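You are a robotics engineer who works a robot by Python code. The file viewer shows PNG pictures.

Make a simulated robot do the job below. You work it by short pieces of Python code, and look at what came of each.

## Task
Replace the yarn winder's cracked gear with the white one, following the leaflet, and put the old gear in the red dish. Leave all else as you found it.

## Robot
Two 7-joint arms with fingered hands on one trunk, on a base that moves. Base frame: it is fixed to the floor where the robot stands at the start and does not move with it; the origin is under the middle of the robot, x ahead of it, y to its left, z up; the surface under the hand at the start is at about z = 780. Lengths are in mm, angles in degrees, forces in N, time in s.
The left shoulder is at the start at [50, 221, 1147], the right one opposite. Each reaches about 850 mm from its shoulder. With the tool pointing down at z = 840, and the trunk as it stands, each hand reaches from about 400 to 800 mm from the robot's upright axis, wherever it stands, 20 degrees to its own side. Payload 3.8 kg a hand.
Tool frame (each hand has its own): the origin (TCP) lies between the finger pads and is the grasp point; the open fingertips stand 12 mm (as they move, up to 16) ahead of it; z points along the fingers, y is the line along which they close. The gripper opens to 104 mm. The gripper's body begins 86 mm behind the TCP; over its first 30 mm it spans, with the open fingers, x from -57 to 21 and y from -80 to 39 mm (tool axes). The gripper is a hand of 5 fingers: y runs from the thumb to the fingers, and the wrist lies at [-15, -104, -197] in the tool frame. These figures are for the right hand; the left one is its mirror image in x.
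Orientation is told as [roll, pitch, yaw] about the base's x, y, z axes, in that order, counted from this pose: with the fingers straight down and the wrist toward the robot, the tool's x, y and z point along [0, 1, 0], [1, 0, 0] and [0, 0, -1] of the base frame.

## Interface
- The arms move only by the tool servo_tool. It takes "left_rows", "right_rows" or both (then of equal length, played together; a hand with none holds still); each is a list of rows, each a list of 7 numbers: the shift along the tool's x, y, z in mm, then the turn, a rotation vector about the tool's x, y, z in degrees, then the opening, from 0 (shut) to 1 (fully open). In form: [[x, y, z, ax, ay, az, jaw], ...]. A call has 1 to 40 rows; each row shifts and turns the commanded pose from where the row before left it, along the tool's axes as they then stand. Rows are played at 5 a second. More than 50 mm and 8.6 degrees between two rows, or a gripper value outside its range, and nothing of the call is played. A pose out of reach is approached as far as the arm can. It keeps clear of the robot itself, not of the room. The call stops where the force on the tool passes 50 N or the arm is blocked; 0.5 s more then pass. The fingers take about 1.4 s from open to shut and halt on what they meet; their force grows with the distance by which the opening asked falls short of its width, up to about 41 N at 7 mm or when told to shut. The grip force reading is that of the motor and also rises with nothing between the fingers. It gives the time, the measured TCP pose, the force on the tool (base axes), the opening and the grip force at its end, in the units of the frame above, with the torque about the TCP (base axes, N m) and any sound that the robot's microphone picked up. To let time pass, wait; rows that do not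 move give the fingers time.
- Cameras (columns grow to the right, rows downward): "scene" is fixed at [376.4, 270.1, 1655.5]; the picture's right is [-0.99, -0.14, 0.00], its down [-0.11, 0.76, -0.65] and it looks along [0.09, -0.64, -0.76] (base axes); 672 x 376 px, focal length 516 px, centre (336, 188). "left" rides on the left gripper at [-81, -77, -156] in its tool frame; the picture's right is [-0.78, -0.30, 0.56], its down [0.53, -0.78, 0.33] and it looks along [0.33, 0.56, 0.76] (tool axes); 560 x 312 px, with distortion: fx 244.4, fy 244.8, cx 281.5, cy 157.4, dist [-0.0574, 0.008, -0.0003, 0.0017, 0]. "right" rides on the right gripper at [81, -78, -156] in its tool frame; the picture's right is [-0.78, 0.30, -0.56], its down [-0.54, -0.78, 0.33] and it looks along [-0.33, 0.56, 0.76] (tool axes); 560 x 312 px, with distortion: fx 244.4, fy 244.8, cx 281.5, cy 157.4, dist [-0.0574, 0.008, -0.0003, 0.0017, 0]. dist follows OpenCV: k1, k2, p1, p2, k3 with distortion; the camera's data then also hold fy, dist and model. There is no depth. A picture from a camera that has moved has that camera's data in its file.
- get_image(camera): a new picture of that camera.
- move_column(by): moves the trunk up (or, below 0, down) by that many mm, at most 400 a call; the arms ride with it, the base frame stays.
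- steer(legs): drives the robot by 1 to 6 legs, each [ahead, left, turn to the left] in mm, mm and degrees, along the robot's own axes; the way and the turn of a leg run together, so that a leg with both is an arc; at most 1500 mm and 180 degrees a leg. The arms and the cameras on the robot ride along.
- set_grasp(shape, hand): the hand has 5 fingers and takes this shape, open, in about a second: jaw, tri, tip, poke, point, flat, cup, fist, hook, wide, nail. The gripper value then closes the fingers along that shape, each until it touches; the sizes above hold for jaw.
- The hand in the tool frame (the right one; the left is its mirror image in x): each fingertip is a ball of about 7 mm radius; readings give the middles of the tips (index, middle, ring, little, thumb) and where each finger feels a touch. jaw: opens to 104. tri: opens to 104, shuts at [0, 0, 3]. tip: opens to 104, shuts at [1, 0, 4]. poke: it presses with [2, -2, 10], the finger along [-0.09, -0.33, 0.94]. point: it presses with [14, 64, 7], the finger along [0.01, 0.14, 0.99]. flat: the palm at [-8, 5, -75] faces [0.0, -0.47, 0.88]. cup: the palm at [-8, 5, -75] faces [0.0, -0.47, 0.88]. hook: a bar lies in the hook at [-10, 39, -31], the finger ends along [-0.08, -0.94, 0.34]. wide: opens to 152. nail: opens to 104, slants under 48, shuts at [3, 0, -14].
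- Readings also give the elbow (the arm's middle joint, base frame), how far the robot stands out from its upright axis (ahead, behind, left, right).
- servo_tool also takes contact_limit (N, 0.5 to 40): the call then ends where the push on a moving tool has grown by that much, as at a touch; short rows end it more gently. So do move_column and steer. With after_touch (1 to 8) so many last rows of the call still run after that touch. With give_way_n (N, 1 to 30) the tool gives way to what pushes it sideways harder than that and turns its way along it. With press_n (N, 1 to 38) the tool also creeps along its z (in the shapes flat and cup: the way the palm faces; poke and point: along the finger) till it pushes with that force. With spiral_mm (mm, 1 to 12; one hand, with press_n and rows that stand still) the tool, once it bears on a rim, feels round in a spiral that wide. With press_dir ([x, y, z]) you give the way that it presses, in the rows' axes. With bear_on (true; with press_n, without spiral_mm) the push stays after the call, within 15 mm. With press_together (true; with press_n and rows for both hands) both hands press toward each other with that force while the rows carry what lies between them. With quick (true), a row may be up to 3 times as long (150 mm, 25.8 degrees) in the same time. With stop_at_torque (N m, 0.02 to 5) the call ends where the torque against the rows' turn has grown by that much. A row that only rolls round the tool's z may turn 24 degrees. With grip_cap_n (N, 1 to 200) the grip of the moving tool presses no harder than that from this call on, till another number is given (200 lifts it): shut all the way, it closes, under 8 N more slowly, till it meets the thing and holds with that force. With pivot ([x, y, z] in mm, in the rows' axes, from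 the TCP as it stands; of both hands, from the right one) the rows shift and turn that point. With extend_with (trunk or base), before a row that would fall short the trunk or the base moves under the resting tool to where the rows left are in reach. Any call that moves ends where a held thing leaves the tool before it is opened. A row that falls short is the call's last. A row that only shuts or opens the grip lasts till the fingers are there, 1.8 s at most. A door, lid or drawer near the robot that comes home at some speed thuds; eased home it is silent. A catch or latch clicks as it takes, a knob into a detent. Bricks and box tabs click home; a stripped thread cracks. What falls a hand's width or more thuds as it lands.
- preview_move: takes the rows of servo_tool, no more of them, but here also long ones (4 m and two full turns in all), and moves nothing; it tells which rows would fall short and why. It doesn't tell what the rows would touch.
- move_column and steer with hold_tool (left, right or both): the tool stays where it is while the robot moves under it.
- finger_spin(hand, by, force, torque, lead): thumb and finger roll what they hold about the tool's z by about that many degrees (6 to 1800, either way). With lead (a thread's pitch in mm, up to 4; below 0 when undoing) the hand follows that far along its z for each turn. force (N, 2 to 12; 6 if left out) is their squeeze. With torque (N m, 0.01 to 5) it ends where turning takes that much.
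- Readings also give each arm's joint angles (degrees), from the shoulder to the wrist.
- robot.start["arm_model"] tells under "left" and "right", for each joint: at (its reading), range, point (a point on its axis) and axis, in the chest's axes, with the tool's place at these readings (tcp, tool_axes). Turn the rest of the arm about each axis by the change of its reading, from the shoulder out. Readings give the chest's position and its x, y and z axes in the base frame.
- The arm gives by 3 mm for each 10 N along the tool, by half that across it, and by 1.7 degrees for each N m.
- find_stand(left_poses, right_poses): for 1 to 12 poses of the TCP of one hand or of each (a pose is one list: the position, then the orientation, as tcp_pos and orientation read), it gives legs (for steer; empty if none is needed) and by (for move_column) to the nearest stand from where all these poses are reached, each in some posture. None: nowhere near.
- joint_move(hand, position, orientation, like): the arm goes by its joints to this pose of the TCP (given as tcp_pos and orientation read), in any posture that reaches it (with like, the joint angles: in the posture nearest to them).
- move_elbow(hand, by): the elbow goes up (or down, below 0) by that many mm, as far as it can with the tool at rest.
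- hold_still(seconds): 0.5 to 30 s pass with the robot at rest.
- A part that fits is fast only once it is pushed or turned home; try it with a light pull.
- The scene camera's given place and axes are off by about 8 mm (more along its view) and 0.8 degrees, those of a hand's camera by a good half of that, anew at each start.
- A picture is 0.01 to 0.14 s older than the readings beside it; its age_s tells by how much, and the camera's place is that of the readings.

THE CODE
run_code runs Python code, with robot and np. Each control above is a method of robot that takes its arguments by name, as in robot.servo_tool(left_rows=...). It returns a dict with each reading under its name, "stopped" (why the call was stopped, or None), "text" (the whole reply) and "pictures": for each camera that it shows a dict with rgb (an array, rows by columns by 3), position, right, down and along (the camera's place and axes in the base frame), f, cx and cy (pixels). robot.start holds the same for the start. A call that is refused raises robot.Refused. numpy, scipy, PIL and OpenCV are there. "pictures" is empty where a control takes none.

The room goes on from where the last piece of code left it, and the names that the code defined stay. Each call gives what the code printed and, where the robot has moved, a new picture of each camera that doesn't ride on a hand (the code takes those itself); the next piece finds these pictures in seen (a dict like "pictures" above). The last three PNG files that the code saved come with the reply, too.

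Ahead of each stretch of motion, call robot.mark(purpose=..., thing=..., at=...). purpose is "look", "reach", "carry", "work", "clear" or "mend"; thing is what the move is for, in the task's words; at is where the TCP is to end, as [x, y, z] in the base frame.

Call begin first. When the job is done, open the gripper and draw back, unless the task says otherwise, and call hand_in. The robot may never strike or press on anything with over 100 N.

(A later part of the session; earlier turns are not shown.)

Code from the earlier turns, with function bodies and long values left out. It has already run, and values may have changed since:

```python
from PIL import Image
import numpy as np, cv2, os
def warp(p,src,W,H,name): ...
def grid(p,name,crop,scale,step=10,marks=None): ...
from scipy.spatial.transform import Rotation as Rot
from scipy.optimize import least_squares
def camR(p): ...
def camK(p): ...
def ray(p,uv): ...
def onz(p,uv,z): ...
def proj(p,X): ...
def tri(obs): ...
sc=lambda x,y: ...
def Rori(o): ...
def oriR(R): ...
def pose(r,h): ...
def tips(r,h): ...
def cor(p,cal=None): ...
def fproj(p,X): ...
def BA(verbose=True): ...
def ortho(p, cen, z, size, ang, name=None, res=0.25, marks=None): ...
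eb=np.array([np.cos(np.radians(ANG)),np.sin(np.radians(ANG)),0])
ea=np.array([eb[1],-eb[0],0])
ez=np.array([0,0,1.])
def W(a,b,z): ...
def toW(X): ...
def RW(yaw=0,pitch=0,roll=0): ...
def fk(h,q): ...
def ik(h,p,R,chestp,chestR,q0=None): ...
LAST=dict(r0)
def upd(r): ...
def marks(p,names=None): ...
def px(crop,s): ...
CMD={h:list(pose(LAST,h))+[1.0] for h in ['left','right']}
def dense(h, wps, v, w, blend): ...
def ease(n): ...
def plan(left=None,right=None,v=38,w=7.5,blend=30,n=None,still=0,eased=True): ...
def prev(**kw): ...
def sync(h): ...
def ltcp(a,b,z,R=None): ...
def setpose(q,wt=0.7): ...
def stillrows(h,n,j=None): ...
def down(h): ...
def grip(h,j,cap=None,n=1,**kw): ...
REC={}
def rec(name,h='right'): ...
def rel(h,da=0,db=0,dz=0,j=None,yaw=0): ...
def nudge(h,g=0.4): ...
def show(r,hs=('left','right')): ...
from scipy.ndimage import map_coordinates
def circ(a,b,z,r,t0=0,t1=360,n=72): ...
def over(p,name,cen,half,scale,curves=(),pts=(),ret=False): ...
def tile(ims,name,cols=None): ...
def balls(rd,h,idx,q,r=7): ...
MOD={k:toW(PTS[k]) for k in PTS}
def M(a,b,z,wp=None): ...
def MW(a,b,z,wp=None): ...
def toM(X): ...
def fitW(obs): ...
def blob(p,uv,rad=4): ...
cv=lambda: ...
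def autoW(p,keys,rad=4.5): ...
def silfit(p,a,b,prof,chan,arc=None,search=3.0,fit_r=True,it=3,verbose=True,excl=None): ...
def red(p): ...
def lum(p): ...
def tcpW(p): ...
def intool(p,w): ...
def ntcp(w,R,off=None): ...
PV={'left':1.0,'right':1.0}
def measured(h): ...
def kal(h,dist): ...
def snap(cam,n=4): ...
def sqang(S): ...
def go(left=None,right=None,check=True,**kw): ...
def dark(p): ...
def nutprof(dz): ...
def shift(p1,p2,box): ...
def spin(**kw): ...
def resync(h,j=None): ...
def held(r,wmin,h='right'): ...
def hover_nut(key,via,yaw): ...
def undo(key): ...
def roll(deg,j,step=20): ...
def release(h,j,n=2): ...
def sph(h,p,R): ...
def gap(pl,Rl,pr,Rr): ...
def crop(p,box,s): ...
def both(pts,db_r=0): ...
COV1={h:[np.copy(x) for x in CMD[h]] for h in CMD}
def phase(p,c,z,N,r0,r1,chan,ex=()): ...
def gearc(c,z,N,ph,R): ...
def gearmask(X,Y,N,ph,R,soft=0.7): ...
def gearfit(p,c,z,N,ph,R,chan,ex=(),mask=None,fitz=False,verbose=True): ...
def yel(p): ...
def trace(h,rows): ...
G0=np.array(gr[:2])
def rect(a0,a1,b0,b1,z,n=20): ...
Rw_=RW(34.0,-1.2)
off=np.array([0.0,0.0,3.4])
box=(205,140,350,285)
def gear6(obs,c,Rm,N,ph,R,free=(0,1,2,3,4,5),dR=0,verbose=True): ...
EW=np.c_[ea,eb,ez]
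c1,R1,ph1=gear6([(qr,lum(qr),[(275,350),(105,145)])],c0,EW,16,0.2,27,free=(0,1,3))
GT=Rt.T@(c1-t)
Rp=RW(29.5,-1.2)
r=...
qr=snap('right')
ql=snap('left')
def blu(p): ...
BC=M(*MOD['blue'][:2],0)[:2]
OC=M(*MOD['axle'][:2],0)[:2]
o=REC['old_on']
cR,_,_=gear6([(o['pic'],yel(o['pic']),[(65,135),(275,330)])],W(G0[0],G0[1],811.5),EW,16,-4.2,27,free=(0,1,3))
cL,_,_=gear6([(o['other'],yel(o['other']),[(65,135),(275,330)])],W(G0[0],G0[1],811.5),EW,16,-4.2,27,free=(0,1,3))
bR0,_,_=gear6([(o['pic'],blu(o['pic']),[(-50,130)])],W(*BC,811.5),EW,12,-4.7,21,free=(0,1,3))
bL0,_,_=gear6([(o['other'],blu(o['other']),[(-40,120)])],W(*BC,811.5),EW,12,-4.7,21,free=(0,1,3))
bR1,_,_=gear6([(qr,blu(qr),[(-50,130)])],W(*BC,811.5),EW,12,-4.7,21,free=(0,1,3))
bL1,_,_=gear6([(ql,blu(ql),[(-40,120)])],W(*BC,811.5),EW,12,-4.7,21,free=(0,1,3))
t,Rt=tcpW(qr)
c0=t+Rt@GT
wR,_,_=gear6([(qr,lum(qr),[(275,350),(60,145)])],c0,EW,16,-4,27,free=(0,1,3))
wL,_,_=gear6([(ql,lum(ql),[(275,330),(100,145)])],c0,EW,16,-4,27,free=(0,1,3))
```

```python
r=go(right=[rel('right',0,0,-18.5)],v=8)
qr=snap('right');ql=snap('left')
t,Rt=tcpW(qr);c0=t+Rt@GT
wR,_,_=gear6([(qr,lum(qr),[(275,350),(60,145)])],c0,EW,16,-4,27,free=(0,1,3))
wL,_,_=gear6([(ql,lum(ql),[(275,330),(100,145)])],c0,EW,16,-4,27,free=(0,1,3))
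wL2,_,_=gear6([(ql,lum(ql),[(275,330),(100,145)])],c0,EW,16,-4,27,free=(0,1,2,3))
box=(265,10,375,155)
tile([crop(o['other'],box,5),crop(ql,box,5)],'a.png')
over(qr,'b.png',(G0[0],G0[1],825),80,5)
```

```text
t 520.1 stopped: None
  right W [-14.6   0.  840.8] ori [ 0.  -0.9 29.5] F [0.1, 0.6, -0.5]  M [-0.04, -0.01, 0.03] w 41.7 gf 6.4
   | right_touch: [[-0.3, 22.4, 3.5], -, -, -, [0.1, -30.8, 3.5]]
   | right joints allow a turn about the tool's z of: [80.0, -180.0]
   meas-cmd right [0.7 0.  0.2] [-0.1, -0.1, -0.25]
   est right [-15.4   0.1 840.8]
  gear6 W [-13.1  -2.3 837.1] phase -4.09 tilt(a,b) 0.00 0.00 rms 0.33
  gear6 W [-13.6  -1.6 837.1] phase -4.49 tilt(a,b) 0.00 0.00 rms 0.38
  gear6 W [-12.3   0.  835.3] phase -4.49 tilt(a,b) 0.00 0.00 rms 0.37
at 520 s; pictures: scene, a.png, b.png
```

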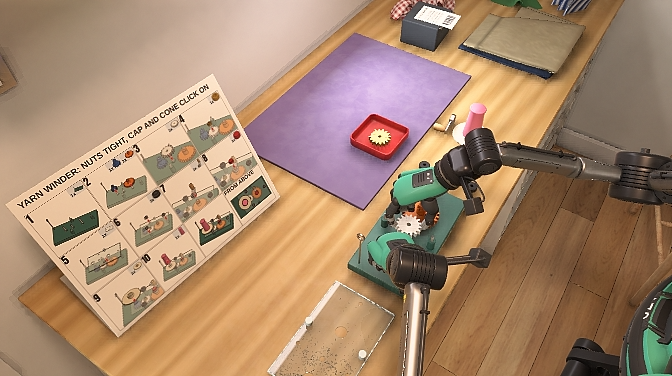

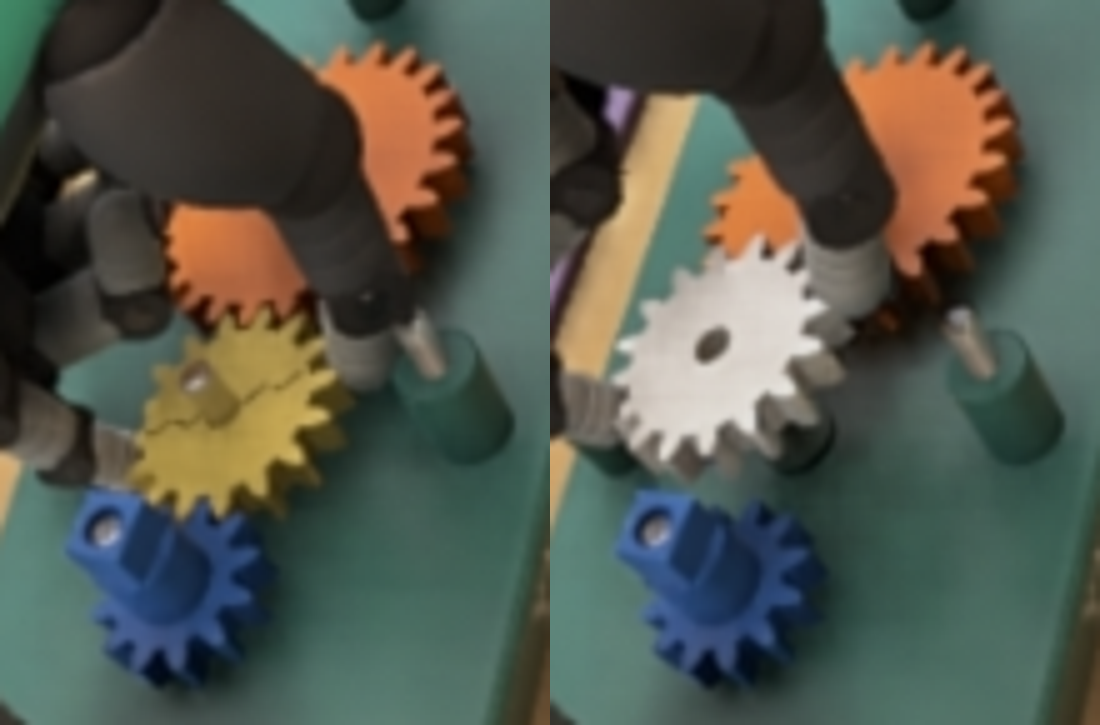

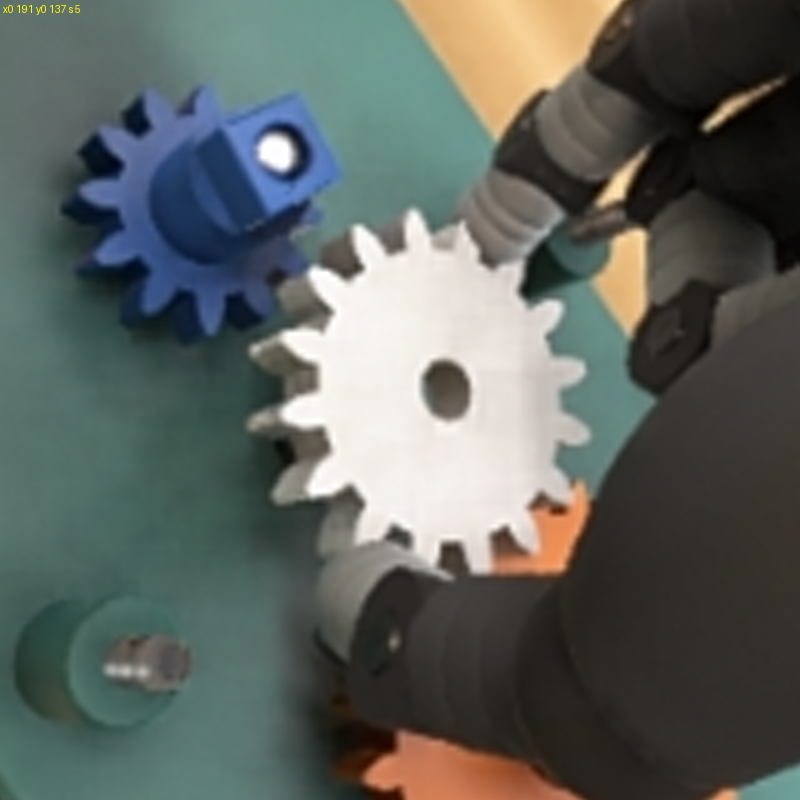

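```python
robot.mark(purpose='carry',thing='white gear onto the middle pin',at=rel('right',0,0,-25.6)[0].tolist())
r=go(right=[rel('right',0.1,0,-27.5)],v=3,contact_limit=2.2,eased=False)
qr=snap('right');ql=snap('left')
t,Rt=tcpW(qr);c0=t+Rt@GT
wR,_,_=gear6([(qr,lum(qr),[(275,350),(60,145)])],c0,EW,16,-4,27)
wL,_,_=gear6([(ql,lum(ql),[(275,330),(100,145)])],c0,EW,16,-4,27)
box=(265,10,375,155)
tile([crop(o['other'],box,5),crop(ql,box,5)],'a.png')
over(qr,'b.png',(G0[0],G0[1],815),80,5)
```

```text
t 522.5 stopped: None
  right W [-15.6   1.2 815. ] ori [ 0.  -1.  29.5] F [-0.1, -0.6, 2.0]  M [0.0, -0.02, 0.01] w 41.4 gf 6.0
   | right_touch: [[0.9, 21.6, 4.1], -, -, -, [1.1, -30.0, 2.5]]
   | right joints allow a turn about the tool's z of: [110.0, -180.0]
   meas-cmd right [-0.3  1.1  1.7] [0.05, -0.03, -0.12]
   est right [-15.4   0.1 814. ]
  gear6 W [-12.7  -1.  808.7] phase -4.18 tilt(a,b) 0.62 -0.12 rms 0.33
  gear6 W [-11.6   0.6 808.4] phase -4.21 tilt(a,b) 0.54 0.09 rms 0.35
at 523 s; pictures: scene, a.png, b.png
```

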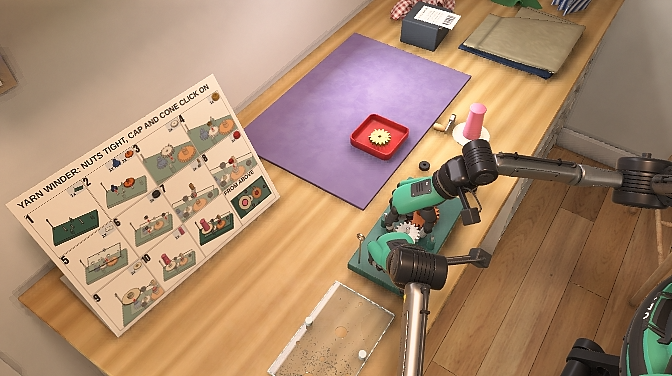

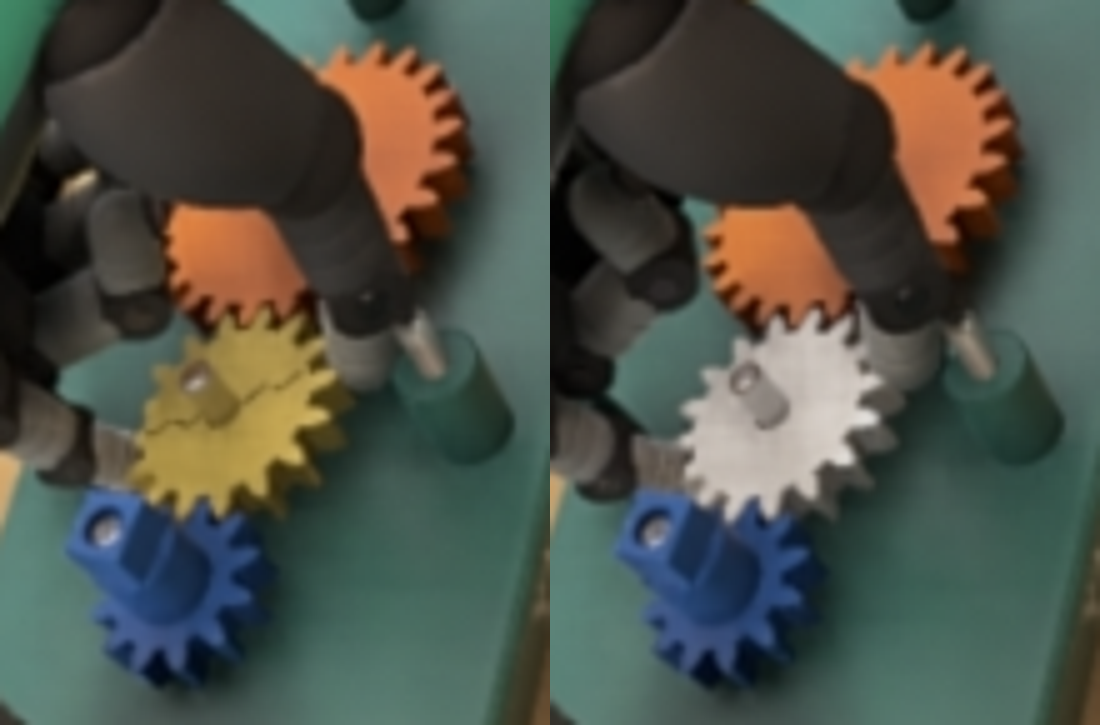

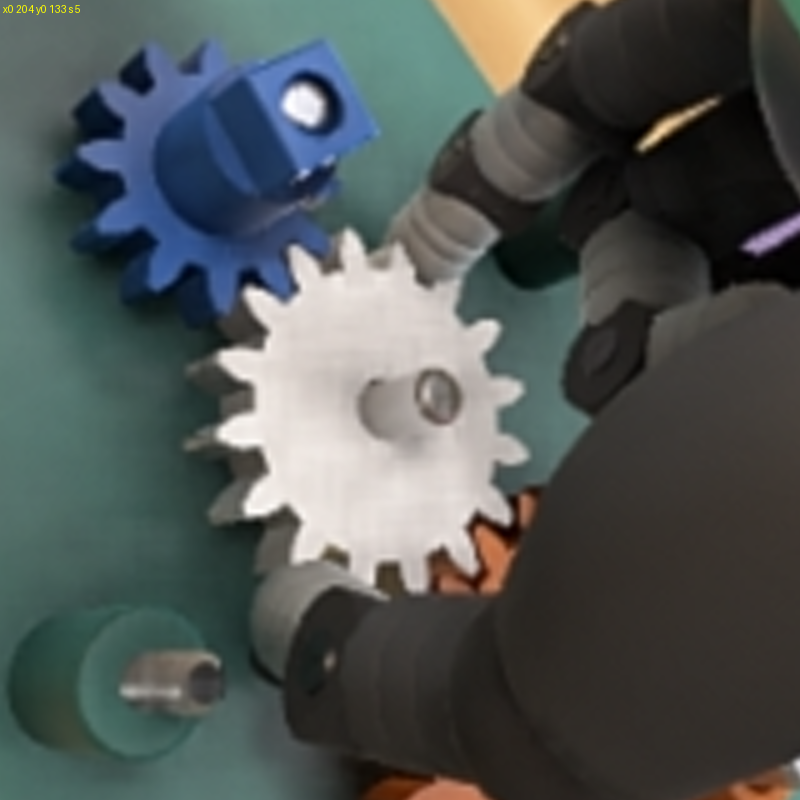

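```python
robot.mark(purpose='clear',thing='white gear',at=W(124,-35,895).tolist())
r=release('right',0.62)
print(r['right_fingertips'],r.get('right_touch'))
r=go(right=[rel('right',0,0,30)],v=14,quiet=True)
print(r.get('stopped'))
up=REC['col_up']['cmd']
robot.mark(purpose='carry',thing='brass collar',at=REC['col_on']['cmd'][0].tolist())
Rw=[(W(-10,-2,878),RW(30),0.6),(W(55,-16,889),RW(36),0.55),(W(118,-33,893),RW(48),0.5)]
Lw=[(W(-128,-43,852),None,None),(W(-70,-22,854),None,None),(W(-15.1,0.5,851),None,None)]
rows,_=plan(Lw,Rw,v=18,blend=16)
gs=[gap(*a,*b) for a,b in zip(trace('left',rows['left_rows']),trace('right',rows['right_rows']))];print(np.round(gs))
assert min(gs)>22
r=go(left=Lw,right=Rw,v=18,blend=16);held(r,11,'left')
r=go(left=[(up[0],up[1],None)],v=8)
qr=snap('right');ql=snap('left')
box=(250,165,330,235)
tile([crop(REC['col_up']['pic'],box,8),crop(ql,box,8)],'a.png')
tile([over(REC['col_up']['other'],None,(G0[0],G0[1],828),32,10),over(qr,None,(G0[0],G0[1],828),32,10)],'b.png')
```

```text
[[-0.5, 39.4, 4.2], [-9.3, -4.1, -46.9], [-25.6, -6.5, -55.3], [-35.6, -8.8, -62.3], [0.5, -40.0, 3.5]] None
None
[35. 28. 22. 24. 29. 35. 41. 41. 43. 47. 50. 52.]
t 528.1 stopped: None
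  left W [-16.2  -0.4 850.3] ori [  0.2   0.  -46.8] F [-0.1, 0.1, 0.1]  M [-0.02, 0.01, 0.0] w 13.9 gf 2.8
  right W [119.7 -31.7 893.6] ori [-0.1 -0.3 48.1] F [1.0, 0.6, 0.1]  M [0.0, 0.01, -0.02] w 52.4 gf 0.1
   | left_touch: [[-3.8, 7.7, -14.0], -, -, -, [-4.0, -10.5, -14.6]]
   | left joints allow a turn about the tool's z of: [100.0, -90.0]
   | right joints allow a turn about the tool's z of: [170.0, -160.0]
   meas-cmd left [-1.1 -0.9 -0.7] [-0.04, 0.03, -0.09]
   meas-cmd right [1.7 1.3 0.6] [0.27, 0.16, 0.1]
   est left [-15.7   0.1 850.6]
   est right [118.8 -32.5 893.2]
t 529.2 stopped: None
  left W [-16.2   1.4 833.1] ori [  0.2   0.  -46.8] F [0.3, 0.9, -0.9]  M [-0.04, -0.02, 0.0] w 13.9 gf 3.3
   | left_touch: [[-3.8, 8.4, -13.6], -, -, -, [-4.5, -10.0, -14.5]]
   | left joints allow a turn about the tool's z of: [100.0, -90.0]
   meas-cmd left [-1.1  0.8  0.2] [0.05, -0.09, -0.07]
   est left [-15.4   0.9 833.1]
at 529 s; pictures: scene, a.png, b.png
```

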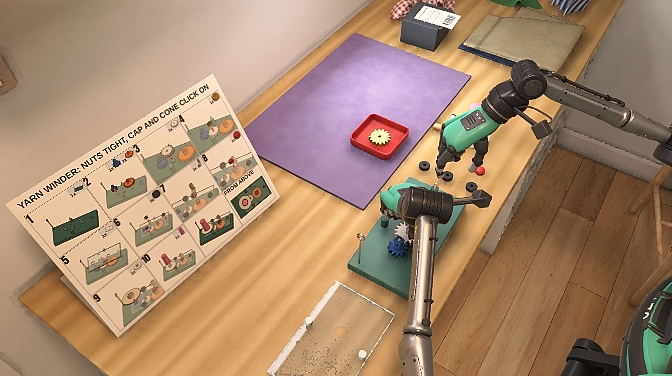

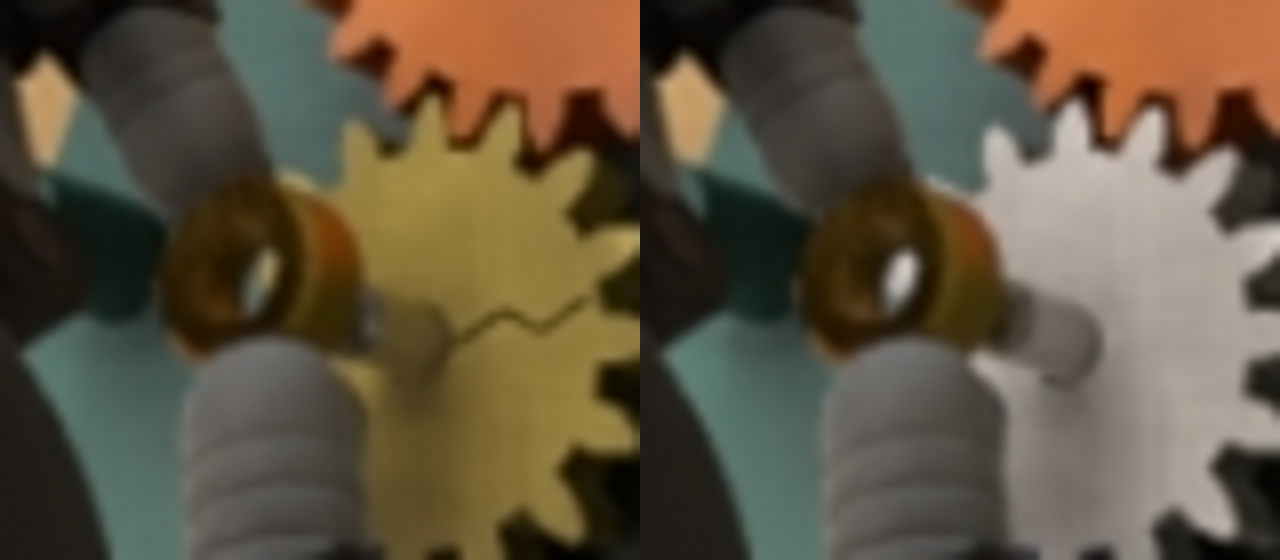

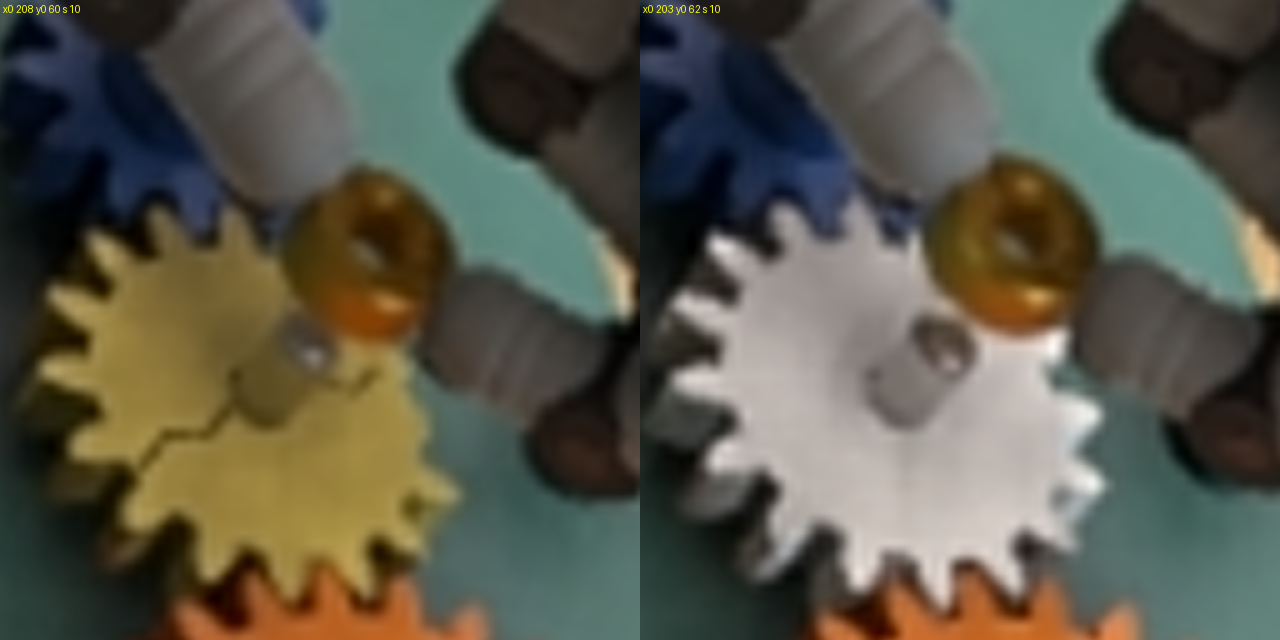

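```python
def brass(p): a=p['rgb'].astype(float);return (a[...,0]-a[...,2])/(a.sum(2)+20)*255
def pinfit():
    gL,_,_=gear6([(ql,lum(ql),[(30,250)])],W(G0[0],G0[1],811.0),EW,16,-4.2,27,free=(0,1,3))
    gR,_,_=gear6([(qr,lum(qr),[(65,200)])],W(G0[0],G0[1],811.0),EW,16,-4.2,27,free=(0,1,3))
    return toW(gL),toW(gR)
gL,gR=pinfit()
print('ball mid',toW(tips(dict(LAST,left_tcp_pos=list(CMD['left'][0])),'left')[[0,4]].mean(0)))
for z0 in (837,838.5,840):
    prof=[(z0,8.5),(z0+8,8.5)]
    xl=silfit(ql,-13,-2,prof,brass(ql),arc=[(140,235),(300,50)],verbose=False);xr=silfit(qr,-13,-2,prof,brass(qr),arc=[(60,190),(260,345)],verbose=False)
    print(z0,'left',np.round(xl-[*gL[:2],0],2),'right',np.round(xr-[*gR[:2],0],2))
z0=838.5
tile([over(ql,None,(G0[0],G0[1],832),32,10,[circ(gL[0],gL[1],z,8.5,n=36) for z in (z0,z0+8)]+[circ(gL[0],gL[1],z,4,n=24) for z in (811,824)]),over(qr,None,(G0[0],G0[1],828),26,12.3,[circ(gR[0],gR[1],z,8.5,n=36) for z in (z0,z0+8)]+[circ(gR[0],gR[1],z,4,n=24) for z in (811,824)])],'a.png')
```

```text
gear6 W [-14.5  -2.6 811. ] phase -3.08 tilt(a,b) 0.00 0.00 rms 0.35
  gear6 W [-14.2  -2.7 811. ] phase -3.49 tilt(a,b) 0.00 0.00 rms 0.38
ball mid [-13.7  -2.9 847.4]
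837 left [ 0.9  1.2 -0.4] right [-0.8  0.6 -0.9]
838.5 left [ 0.9  0.1 -0.5] right [ 0.2 -0.4 -1. ]
840 left [ 0.8 -1.  -0.6] right [ 1.2 -1.4 -1.1]
at 529 s; pictures: a.png
```

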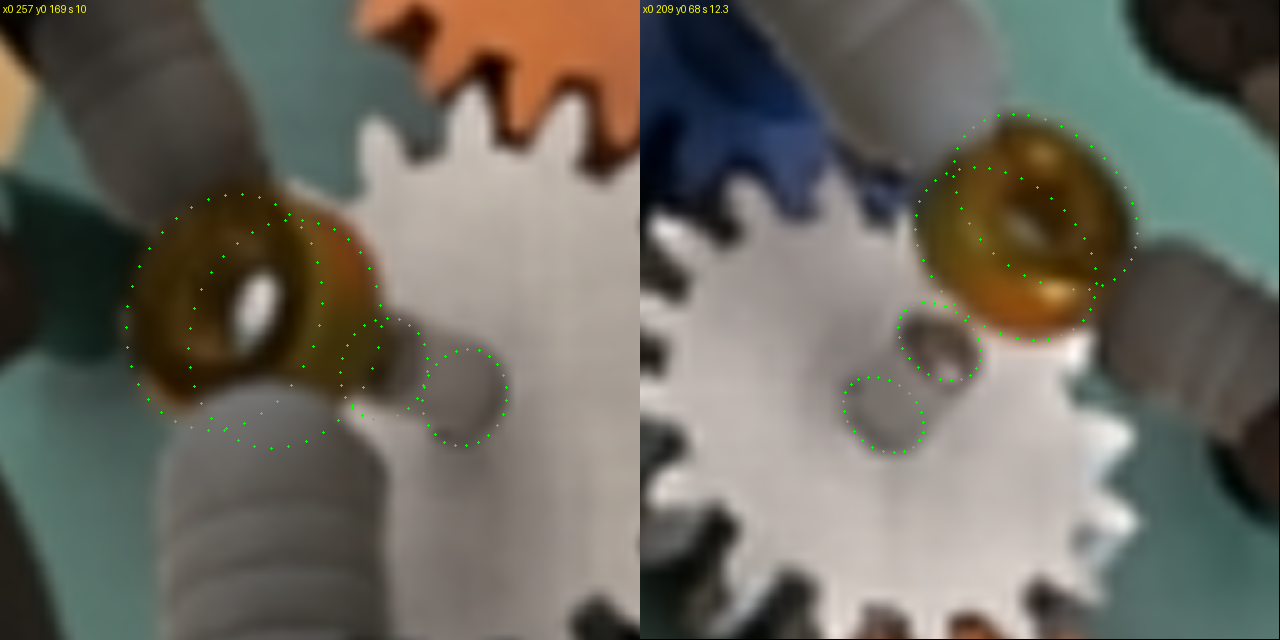

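```python
r=go(left=[rel('left',-0.6,0.1,-9),rel('left',-0.6,0.1,-28.5)],v=3.2,blend=3,contact_limit=1.8,eased=False)
qr=snap('right');ql=snap('left')
box=(250,165,330,235)
tile([crop(REC['col_on']['pic'],box,8),crop(ql,box,8)],'a.png')
tile([over(REC['col_on']['other'],None,(G0[0],G0[1],818),32,10),over(qr,None,(G0[0],G0[1],818),32,10)],'b.png')
```

```text
t 531.0 stopped: stopped in row 7 (left hand): the force on the tool changed by as much as was asked; the commanded pose now lies on the row's line, as far along as the tool got
  left W [-15.6  -0.7 818.5] ori [  0.2   0.  -46.8] F [0.5, -0.5, -0.3]  M [-0.01, -0.01, -0.01] w 13.8 gf 2.8
   | left_touch: [[-4.0, 7.9, -13.7], -, -, -, [-4.2, -10.5, -15.5]]
   | left joints allow a turn about the tool's z of: [100.0, -100.0]
   meas-cmd left [ 0.4 -1.7 -0. ] [0.02, -0.05, -0.06]
at 531 s; pictures: scene, a.png, b.png
```

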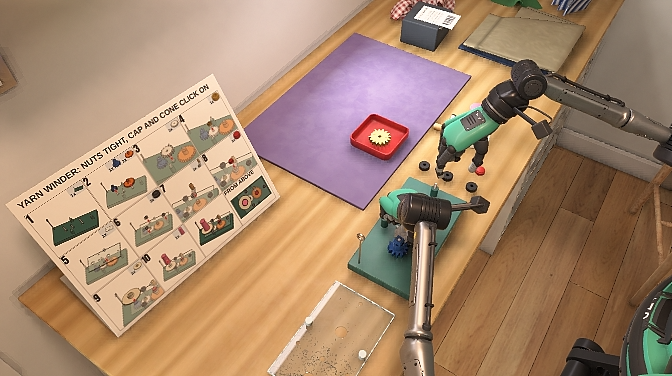

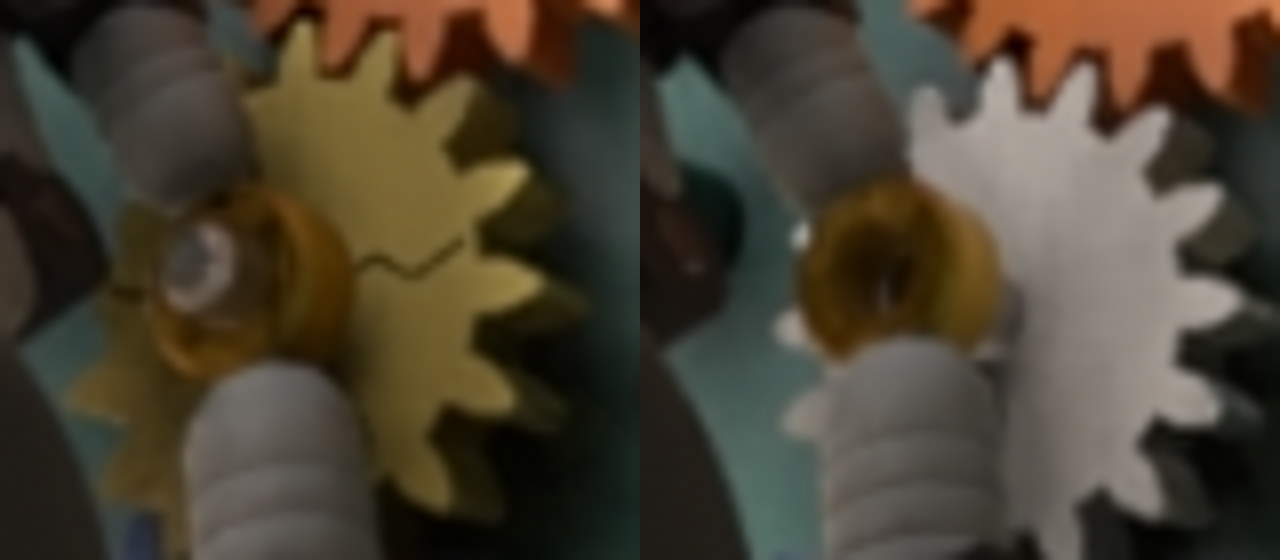

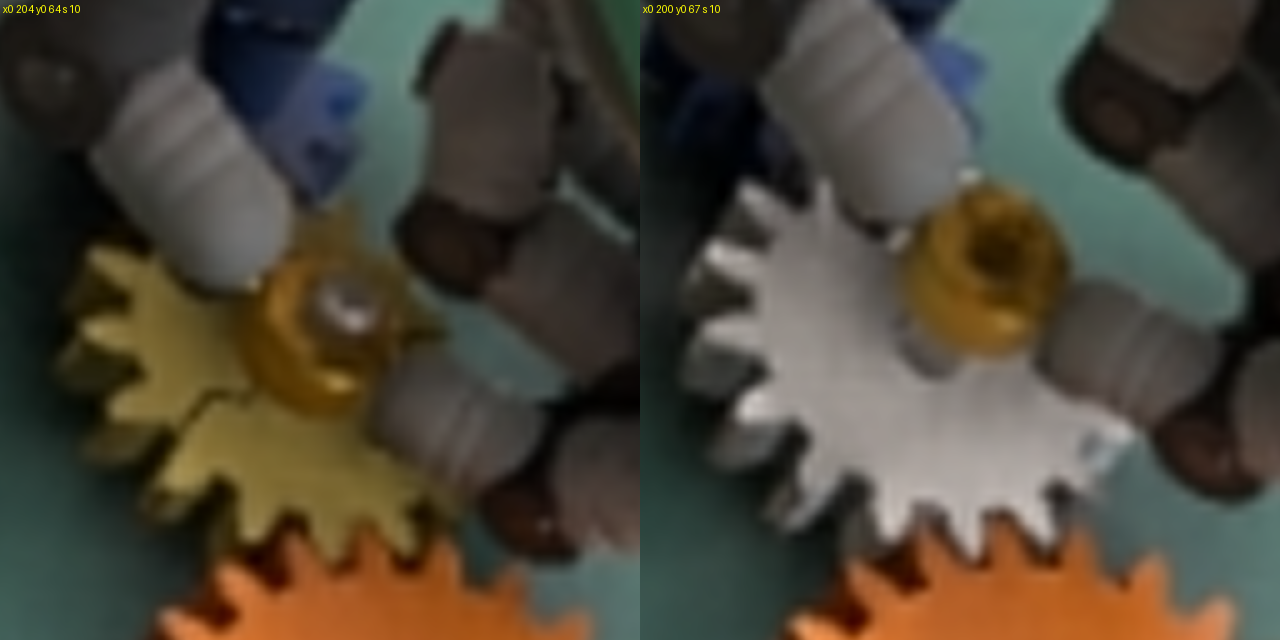

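```python
gL,gR=pinfit()
for z0 in (822,823,824,825,826):
    prof=[(z0,8.0),(z0+8,8.0)]
    xl=silfit(ql,-14,-2.5,prof,brass(ql),arc=[(140,235),(300,50)],verbose=False);xr=silfit(qr,-14,-2.5,prof,brass(qr),arc=[(60,190),(260,345)],verbose=False)
    print(z0,'left',np.round(xl-[*gL[:2],0],2),'right',np.round(xr-[*gR[:2],0],2))
z0=824
tile([over(ql,None,(G0[0],G0[1],824),24,13.3,[circ(gL[0],gL[1],z,8.,n=36) for z in (z0,z0+8)]+[circ(gL[0],gL[1],z,4,n=24) for z in (811,)]),over(qr,None,(G0[0],G0[1],824),18,17.7,[circ(gR[0],gR[1],z,8.,n=36) for z in (z0,z0+8)]+[circ(gR[0],gR[1],z,4,n=24) for z in (811,)])],'a.png')
```

```text
gear6 W [-14.1  -2.9 811. ] phase -3.16 tilt(a,b) 0.00 0.00 rms 0.35
  gear6 W [-14.3  -2.7 811. ] phase -3.39 tilt(a,b) 0.00 0.00 rms 0.42
822 left [0.7 1.3 0.3] right [-0.7  0.7  0. ]
823 left [0.7 0.5 0.2] right [-0.1  0.  -0. ]
824 left [ 0.6 -0.2  0.1] right [ 0.6 -0.6 -0.1]
825 left [ 0.6 -0.9  0. ] right [ 1.2 -1.2 -0.1]
826 left [ 0.6 -1.7 -0. ] right [ 1.8 -1.9 -0.2]
at 531 s; pictures: a.png
```

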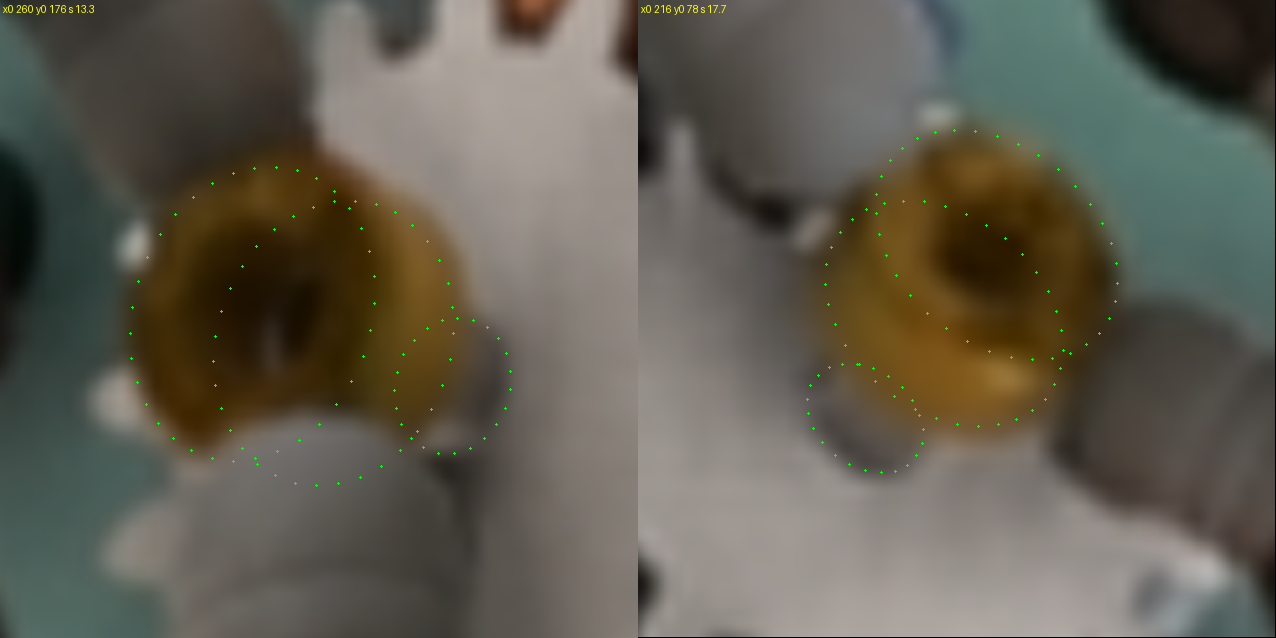

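```python
r=go(left=[rel('left',-0.5,0.3,-0.3),rel('left',-0.5,0.3,-13.5)],v=2.2,blend=0.5,contact_limit=2.2,eased=False)
qr=snap('right');ql=snap('left')
box=(250,165,330,235)
tile([crop(REC['col_on']['pic'],box,8),crop(ql,box,8)],'a.png')
tile([over(REC['col_on']['other'],None,(G0[0],G0[1],818),32,10),over(qr,None,(G0[0],G0[1],818),32,10)],'b.png')
```

```text
t 532.8 stopped: None
  left W [-15.4   2.5 805.5] ori [  0.2  -0.1 -46.8] F [0.7, 0.6, 1.5]  M [-0.02, -0.01, -0.01] w 13.9 gf 3.0
   | left_touch: [[-4.9, 10.2, -12.3], -, -, -, [-4.0, -10.5, -14.1]]
   | left joints allow a turn about the tool's z of: [90.0, -100.0]
   meas-cmd left [1.  1.2 0.5] [0.09, -0.12, -0.06]
   est left [-15.4   2.  805.6]
at 533 s; pictures: scene, a.png, b.png
```

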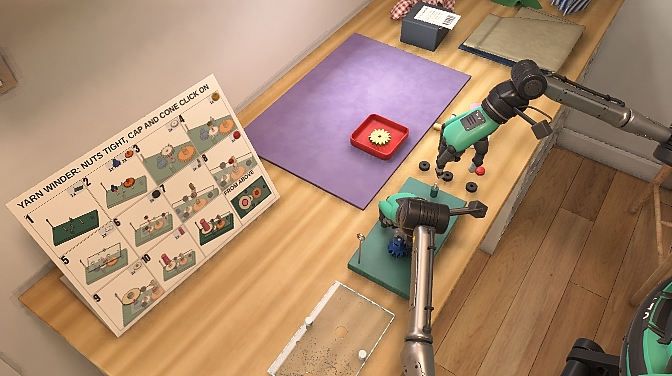

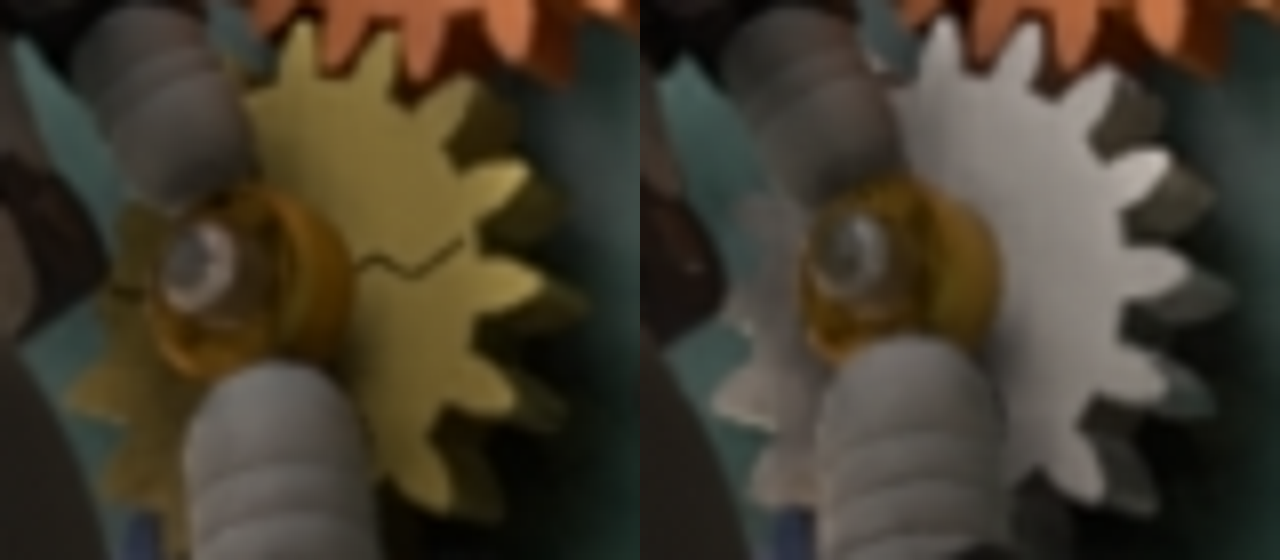

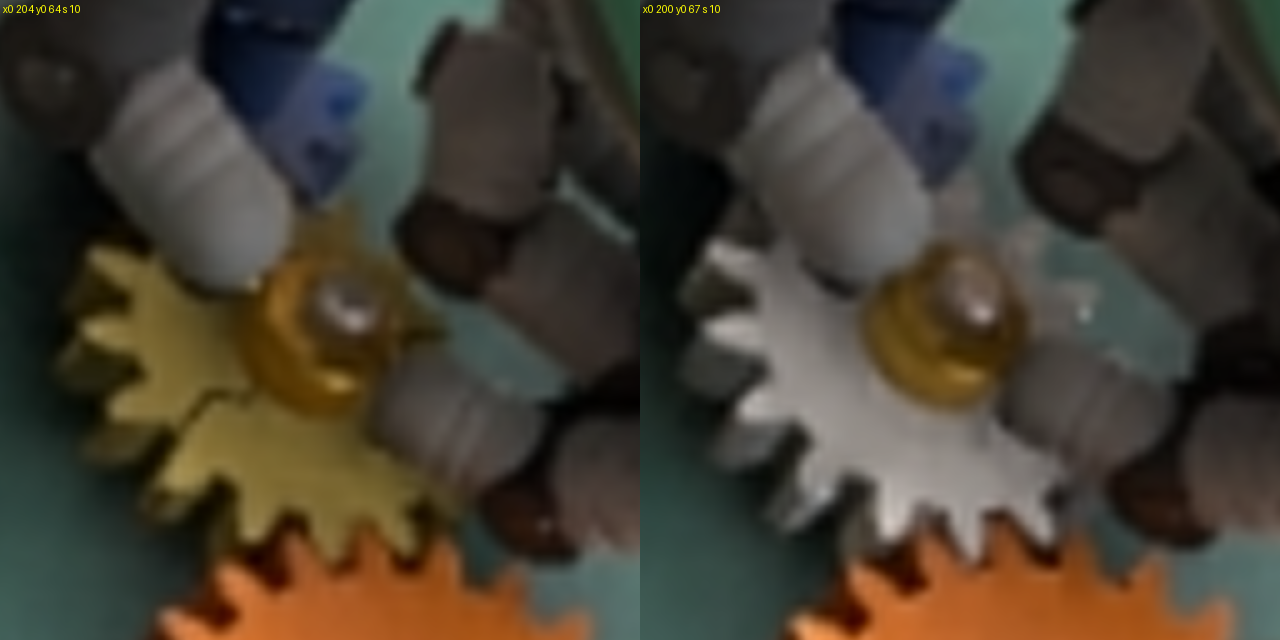

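```python
robot.mark(purpose='clear',thing='brass collar',at=W(-30,5,880).tolist())
CMD['left'][2]=0.25
r=upd(robot.servo_tool(left_rows=[[0,0,-1.0,0,0,0,0.25]]+stillrows('left',2,0.25)));CMD['left'][0]=CMD['left'][0]+[0,0,1.0]
print(r.get('stopped'),r['left_fingertips'],r.get('left_touch'))
r=go(left=[rel('left',0,0,40),(W(-25,3,905),RW(-52),0.3)],v=18,blend=10)
qr=snap('right');ql=snap('left');qs=snap('scene')
tile([over(qr,None,(G0[0],G0[1],815),50,6.4),over(ql,None,(G0[0],G0[1],815),50,6.4)],'a.png')
for k in ['COV0','COV1']:
    v=globals()[k];print(k,{h:(np.round(toW(v[h][0]),1),v[h][2]) for h in v} if isinstance(v,dict) else v)
for k in REC:
    if k.startswith('cov'):
        e=REC[k];print(k,list(e.keys()))
        rd=e.get('rd')
        if rd: print('   ',np.round(toW(rd['left_tcp_pos']),1),np.round(toW(rd['right_tcp_pos']),1),rd['left_orientation'],rd['right_orientation'],rd['left_gripper_width'],rd['right_gripper_width'],rd['left_fingertips'][0],rd['left_fingertips'][4],rd['right_fingertips'][0],rd['right_fingertips'][4],rd['left_joint angles'],rd['right_joint angles'])
print({k:v for k,v in MOD.items() if k.startswith('cov')})
```

```text
None [[-1.9, 20.7, -14.4], [9.0, -3.8, -47.2], [24.3, -7.4, -56.0], [36.4, -8.3, -62.4], [-2.2, -21.0, -14.9]] None
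t 536.4 stopped: None
  left W [-24.9   2.5 904. ] ori [ -0.1   0.1 -51.8] F [0.2, -0.4, 0.2]  M [0.03, 0.0, 0.03] w 30.9 gf 0.1
   | left joints allow a turn about the tool's z of: [100.0, -80.0]
   meas-cmd left [ 0.1 -0.5 -1. ] [-0.14, 0.02, 0.2]
   est left [-24.9   2.5 904.5]
COV0 {'left': (array([ 25.7,  57.1, 840.5]), array(0)), 'right': (array([ 30.8, -56. , 840.3]), array(0))}
COV1 {'left': (array([-274.3,   57.1,  800. ]), array(0.2)), 'right': (array([-269.2,  -55.4,  799.4]), array(0.2))}
cov_on ['cmd', 'rd', 'pic', 'other']
    [ 25.5  56.2 839. ] [ 29.9 -55.1 840.5] [-0.2, 0.0, -108.0] [0.1, -0.1, 4.8] 16.5 10.4 [-1.1, 12.1, 3.7] [-0.8, -11.9, 2.1] [2.5, 9.2, 4.1] [0.1, -15.3, 2.6] [68.5, 0.0, -54.0, 54.6, 67.9, -67.8, -39.3] [35.3, 48.9, -38.8, 121.2, 46.8, -68.4, 15.8]
cov_8 ['cmd', 'rd', 'pic', 'other']
    [ 24.9  56.3 848.7] [ 30.4 -55.1 847.9] [-0.2, 0.0, -108.0] [0.1, -0.1, 4.8] 16.5 10.1 [-1.1, 12.1, 3.7] [-0.8, -11.9, 2.1] [2.5, 9.2, 4.1] [0.1, -15.3, 2.6] [68.9, 0.3, -53.7, 55.5, 67.9, -68.6, -38.6] [36.0, 48.9, -38.4, 121.7, 47.5, -69.6, 16.1]
cov_30 ['cmd', 'rd', 'pic', 'other']
    [ 24.8  56.1 869.7] [ 30.8 -55.4 870.4] [-0.2, 0.0, -108.1] [0.1, -0.1, 4.9] 16.4 10.0 [-1.1, 12.1, 3.7] [-0.8, -11.9, 2.1] [2.5, 9.2, 4.1] [0.1, -15.3, 2.6] [70.3, 0.6, -53.0, 57.4, 68.0, -70.7, -36.8] [38.2, 49.0, -37.2, 123.0, 49.6, -72.5, 16.5]
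cov_over ['cmd', 'rd', 'pic', 'other']
    [-274.8   55.5  809.6] [-269.3  -54.3  811. ] [-0.3, 0.0, -108.0] [0.1, 0.0, 4.9] 16.1 8.7 [-1.1, 12.1, 3.7] [-0.4, -11.4, 2.3] [0.9, 8.2, 3.7] [-0.2, -15.2, 1.8] [51.5, 39.0, -39.8, 78.2, 84.1, -76.4, -58.8] [54.0, 2.9, -70.5, 92.8, 20.9, -75.7, 41.4]
cov_down ['cmd', 'rd', 'pic', 'other']
    [-273.3   56.3  800. ] [-270.5  -56.5  799.4] [-0.2, 0.0, -108.1] [0.2, -0.1, 4.8] 16.4 8.7 [-1.1, 12.1, 3.7] [-0.4, -11.4, 2.3] [0.9, 8.2, 3.7] [-0.2, -15.2, 1.8] [50.8, 38.5, -40.0, 77.3, 83.8, -75.5, -59.8] [53.2, 3.0, -70.9, 92.0, 20.1, -74.3, 41.5]
cov_rel ['cmd', 'rd', 'pic', 'other']
    [-273.3   56.5  799.6] [-268.6  -54.8  798.1] [-0.2, 0.0, -108.1] [0.1, 0.0, 5.0] 25.6 24.2 [0.5, 20.2, 3.7] [-0.1, -21.3, 2.6] [0.4, 19.7, 4.2] [0.1, -21.2, 3.0] [50.8, 38.4, -40.0, 77.2, 83.8, -75.5, -59.9] [53.1, 3.1, -71.0, 92.1, 20.1, -74.3, 41.5]
{'cov1': array([121. ,  59.6, 825.8]), 'cov2': array([-90.1,  59.1, 826.2]), 'cov3': array([121.6, -71. , 824.8]), 'cov4': array([-90.1, -70.8, 826.1])}
at 536 s; pictures: scene, a.png
```

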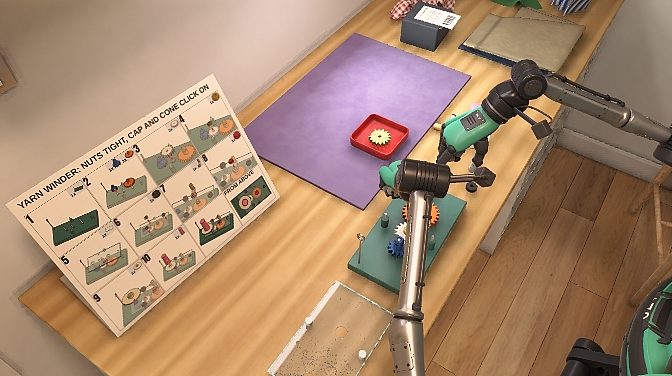

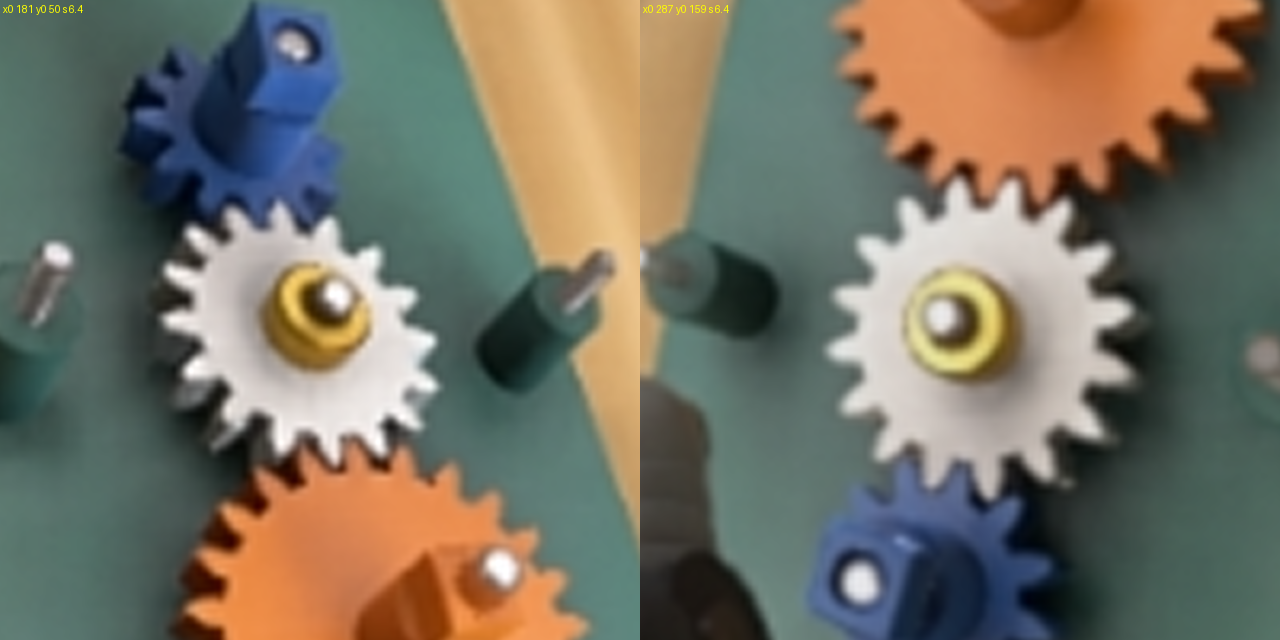

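```python
REC['open_done']=dict(l=ql,r=qr)
robot.mark(purpose='reach',thing='clear cover',at=COV1['left'][0].tolist())
r=upd(robot.set_grasp(shape='tip',hand='left'));CMD['left'][2]=1.0
RL=RW(-83);RR=RW(30)
Lw=[(W(-70,18,932),RW(-60),0.8),(W(-200,48,930),RW(-79),0.42),(W(-270,56.4,885),RL,0.3),(W(-274,56.4,832),RL,0.28)]
Rw=[(W(60,-42,912),RW(44),0.45),(W(-150,-58,912),RW(33),0.34),(W(-262,-56.5,884),RR,0.3),(W(-269,-55.6,832),RR,0.28)]
rows,_=plan(Lw,Rw,v=32,blend=30)
gs=[gap(*a,*b) for a,b in zip(trace('left',rows['left_rows']),trace('right',rows['right_rows']))];print(np.round(gs))
print('carry gap',gap(COV1['left'][0],RL,COV1['right'][0],RR))
for a,b in zip(trace('left',rows['left_rows']),trace('right',rows['right_rows'])): print(np.round(toW(a[0])),np.round(toW(b[0])))
prev(left=Lw,right=Rw,v=32,blend=30)
```

```text
[60. 56. 53. 51. 50. 50. 51. 54. 54. 53. 53. 51. 45. 44. 43. 43.]
carry gap 43.61954231681233
[-31.   5. 908.] [109. -34. 896.]
[-46.  10. 917.] [ 87. -38. 903.]
[-65.  16. 927.] [ 57. -42. 910.]
[-86.  22. 931.] [ 26. -45. 912.]
[-108.   27.  931.] [ -5. -47. 912.]
[-130.   32.  931.] [-36. -49. 912.]
[-152.   37.  931.] [-67. -52. 912.]
[-175.   42.  930.] [-98. -54. 912.]
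[-196.   47.  927.] [-129.  -56.  912.]
[-217.   50.  919.] [-159.  -58.  909.]
[-236.   52.  907.] [-189.  -57.  902.]
[-255.   55.  894.] [-220.  -57.  895.]
[-267.   56.  878.] [-248.  -57.  886.]
[-272.   56.  857.] [-264.  -56.  865.]
[-273.   56.  840.] [-268.  -56.  843.]
[-274.   56.  832.] [-269.  -56.  832.]
16 rows: every row is in reach
left fingertips at the last pose, as now bent (base frame): [[465.0, -200.0, 831.0], [492.0, -144.0, 880.0], [509.0, -146.0, 888.0], [519.0, -148.0, 895.0], [501.0, -89.0, 832.0]]
right fingertips at the last pose, as now bent (base frame): [[412.0, -100.0, 829.0], [376.0, -112.0, 879.0], [374.0, -129.0, 888.0], [374.0, -140.0, 895.0], [344.0, -106.0, 829.0]]
at 538 s; pictures: scene
```

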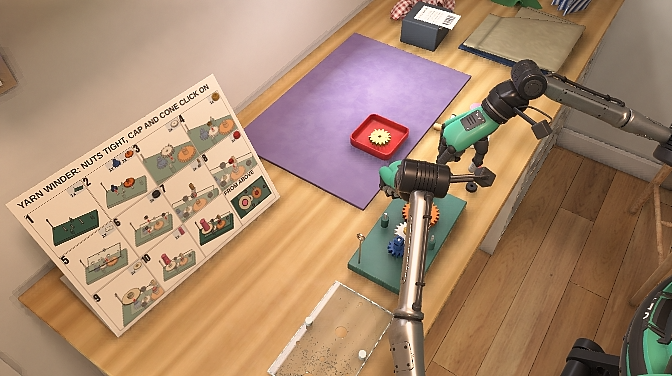

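```python
r=go(left=Lw,right=Rw,v=32,blend=30)
qr=snap('right');ql=snap('left')
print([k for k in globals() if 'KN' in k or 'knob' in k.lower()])
KZ=-40.7
KP=[(830.5+KZ,7),(841+KZ,7)]
tile([over(ql,None,(-274,56.4,800),50,6.4,[circ(-274,56.4,z,r_,n=30) for z,r_ in KP]+balls(LAST,'left',[0,4],ql,6.7)),over(qr,None,(-269,-56,800),50,6.4,[circ(-269,-57,z,r_,n=30) for z,r_ in KP]+balls(LAST,'right',[0,4],qr,6.7))],'a.png')
Image.fromarray(ql['rgb']).resize((1400,780),Image.BICUBIC).save('b.png')
Image.fromarray(qr['rgb']).resize((1400,780),Image.BICUBIC).save('c.png')
```

```text
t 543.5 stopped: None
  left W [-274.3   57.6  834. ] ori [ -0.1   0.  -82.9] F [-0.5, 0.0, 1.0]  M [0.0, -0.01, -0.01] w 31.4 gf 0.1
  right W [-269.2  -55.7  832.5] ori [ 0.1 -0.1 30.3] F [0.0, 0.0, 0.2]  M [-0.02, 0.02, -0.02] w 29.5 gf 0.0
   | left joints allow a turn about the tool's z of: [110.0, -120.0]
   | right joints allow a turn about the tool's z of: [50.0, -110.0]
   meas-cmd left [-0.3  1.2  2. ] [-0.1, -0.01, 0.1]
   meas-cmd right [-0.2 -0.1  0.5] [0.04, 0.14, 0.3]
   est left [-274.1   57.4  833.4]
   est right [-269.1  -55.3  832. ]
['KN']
at 543 s; pictures: scene, a.png, b.png, c.png
```

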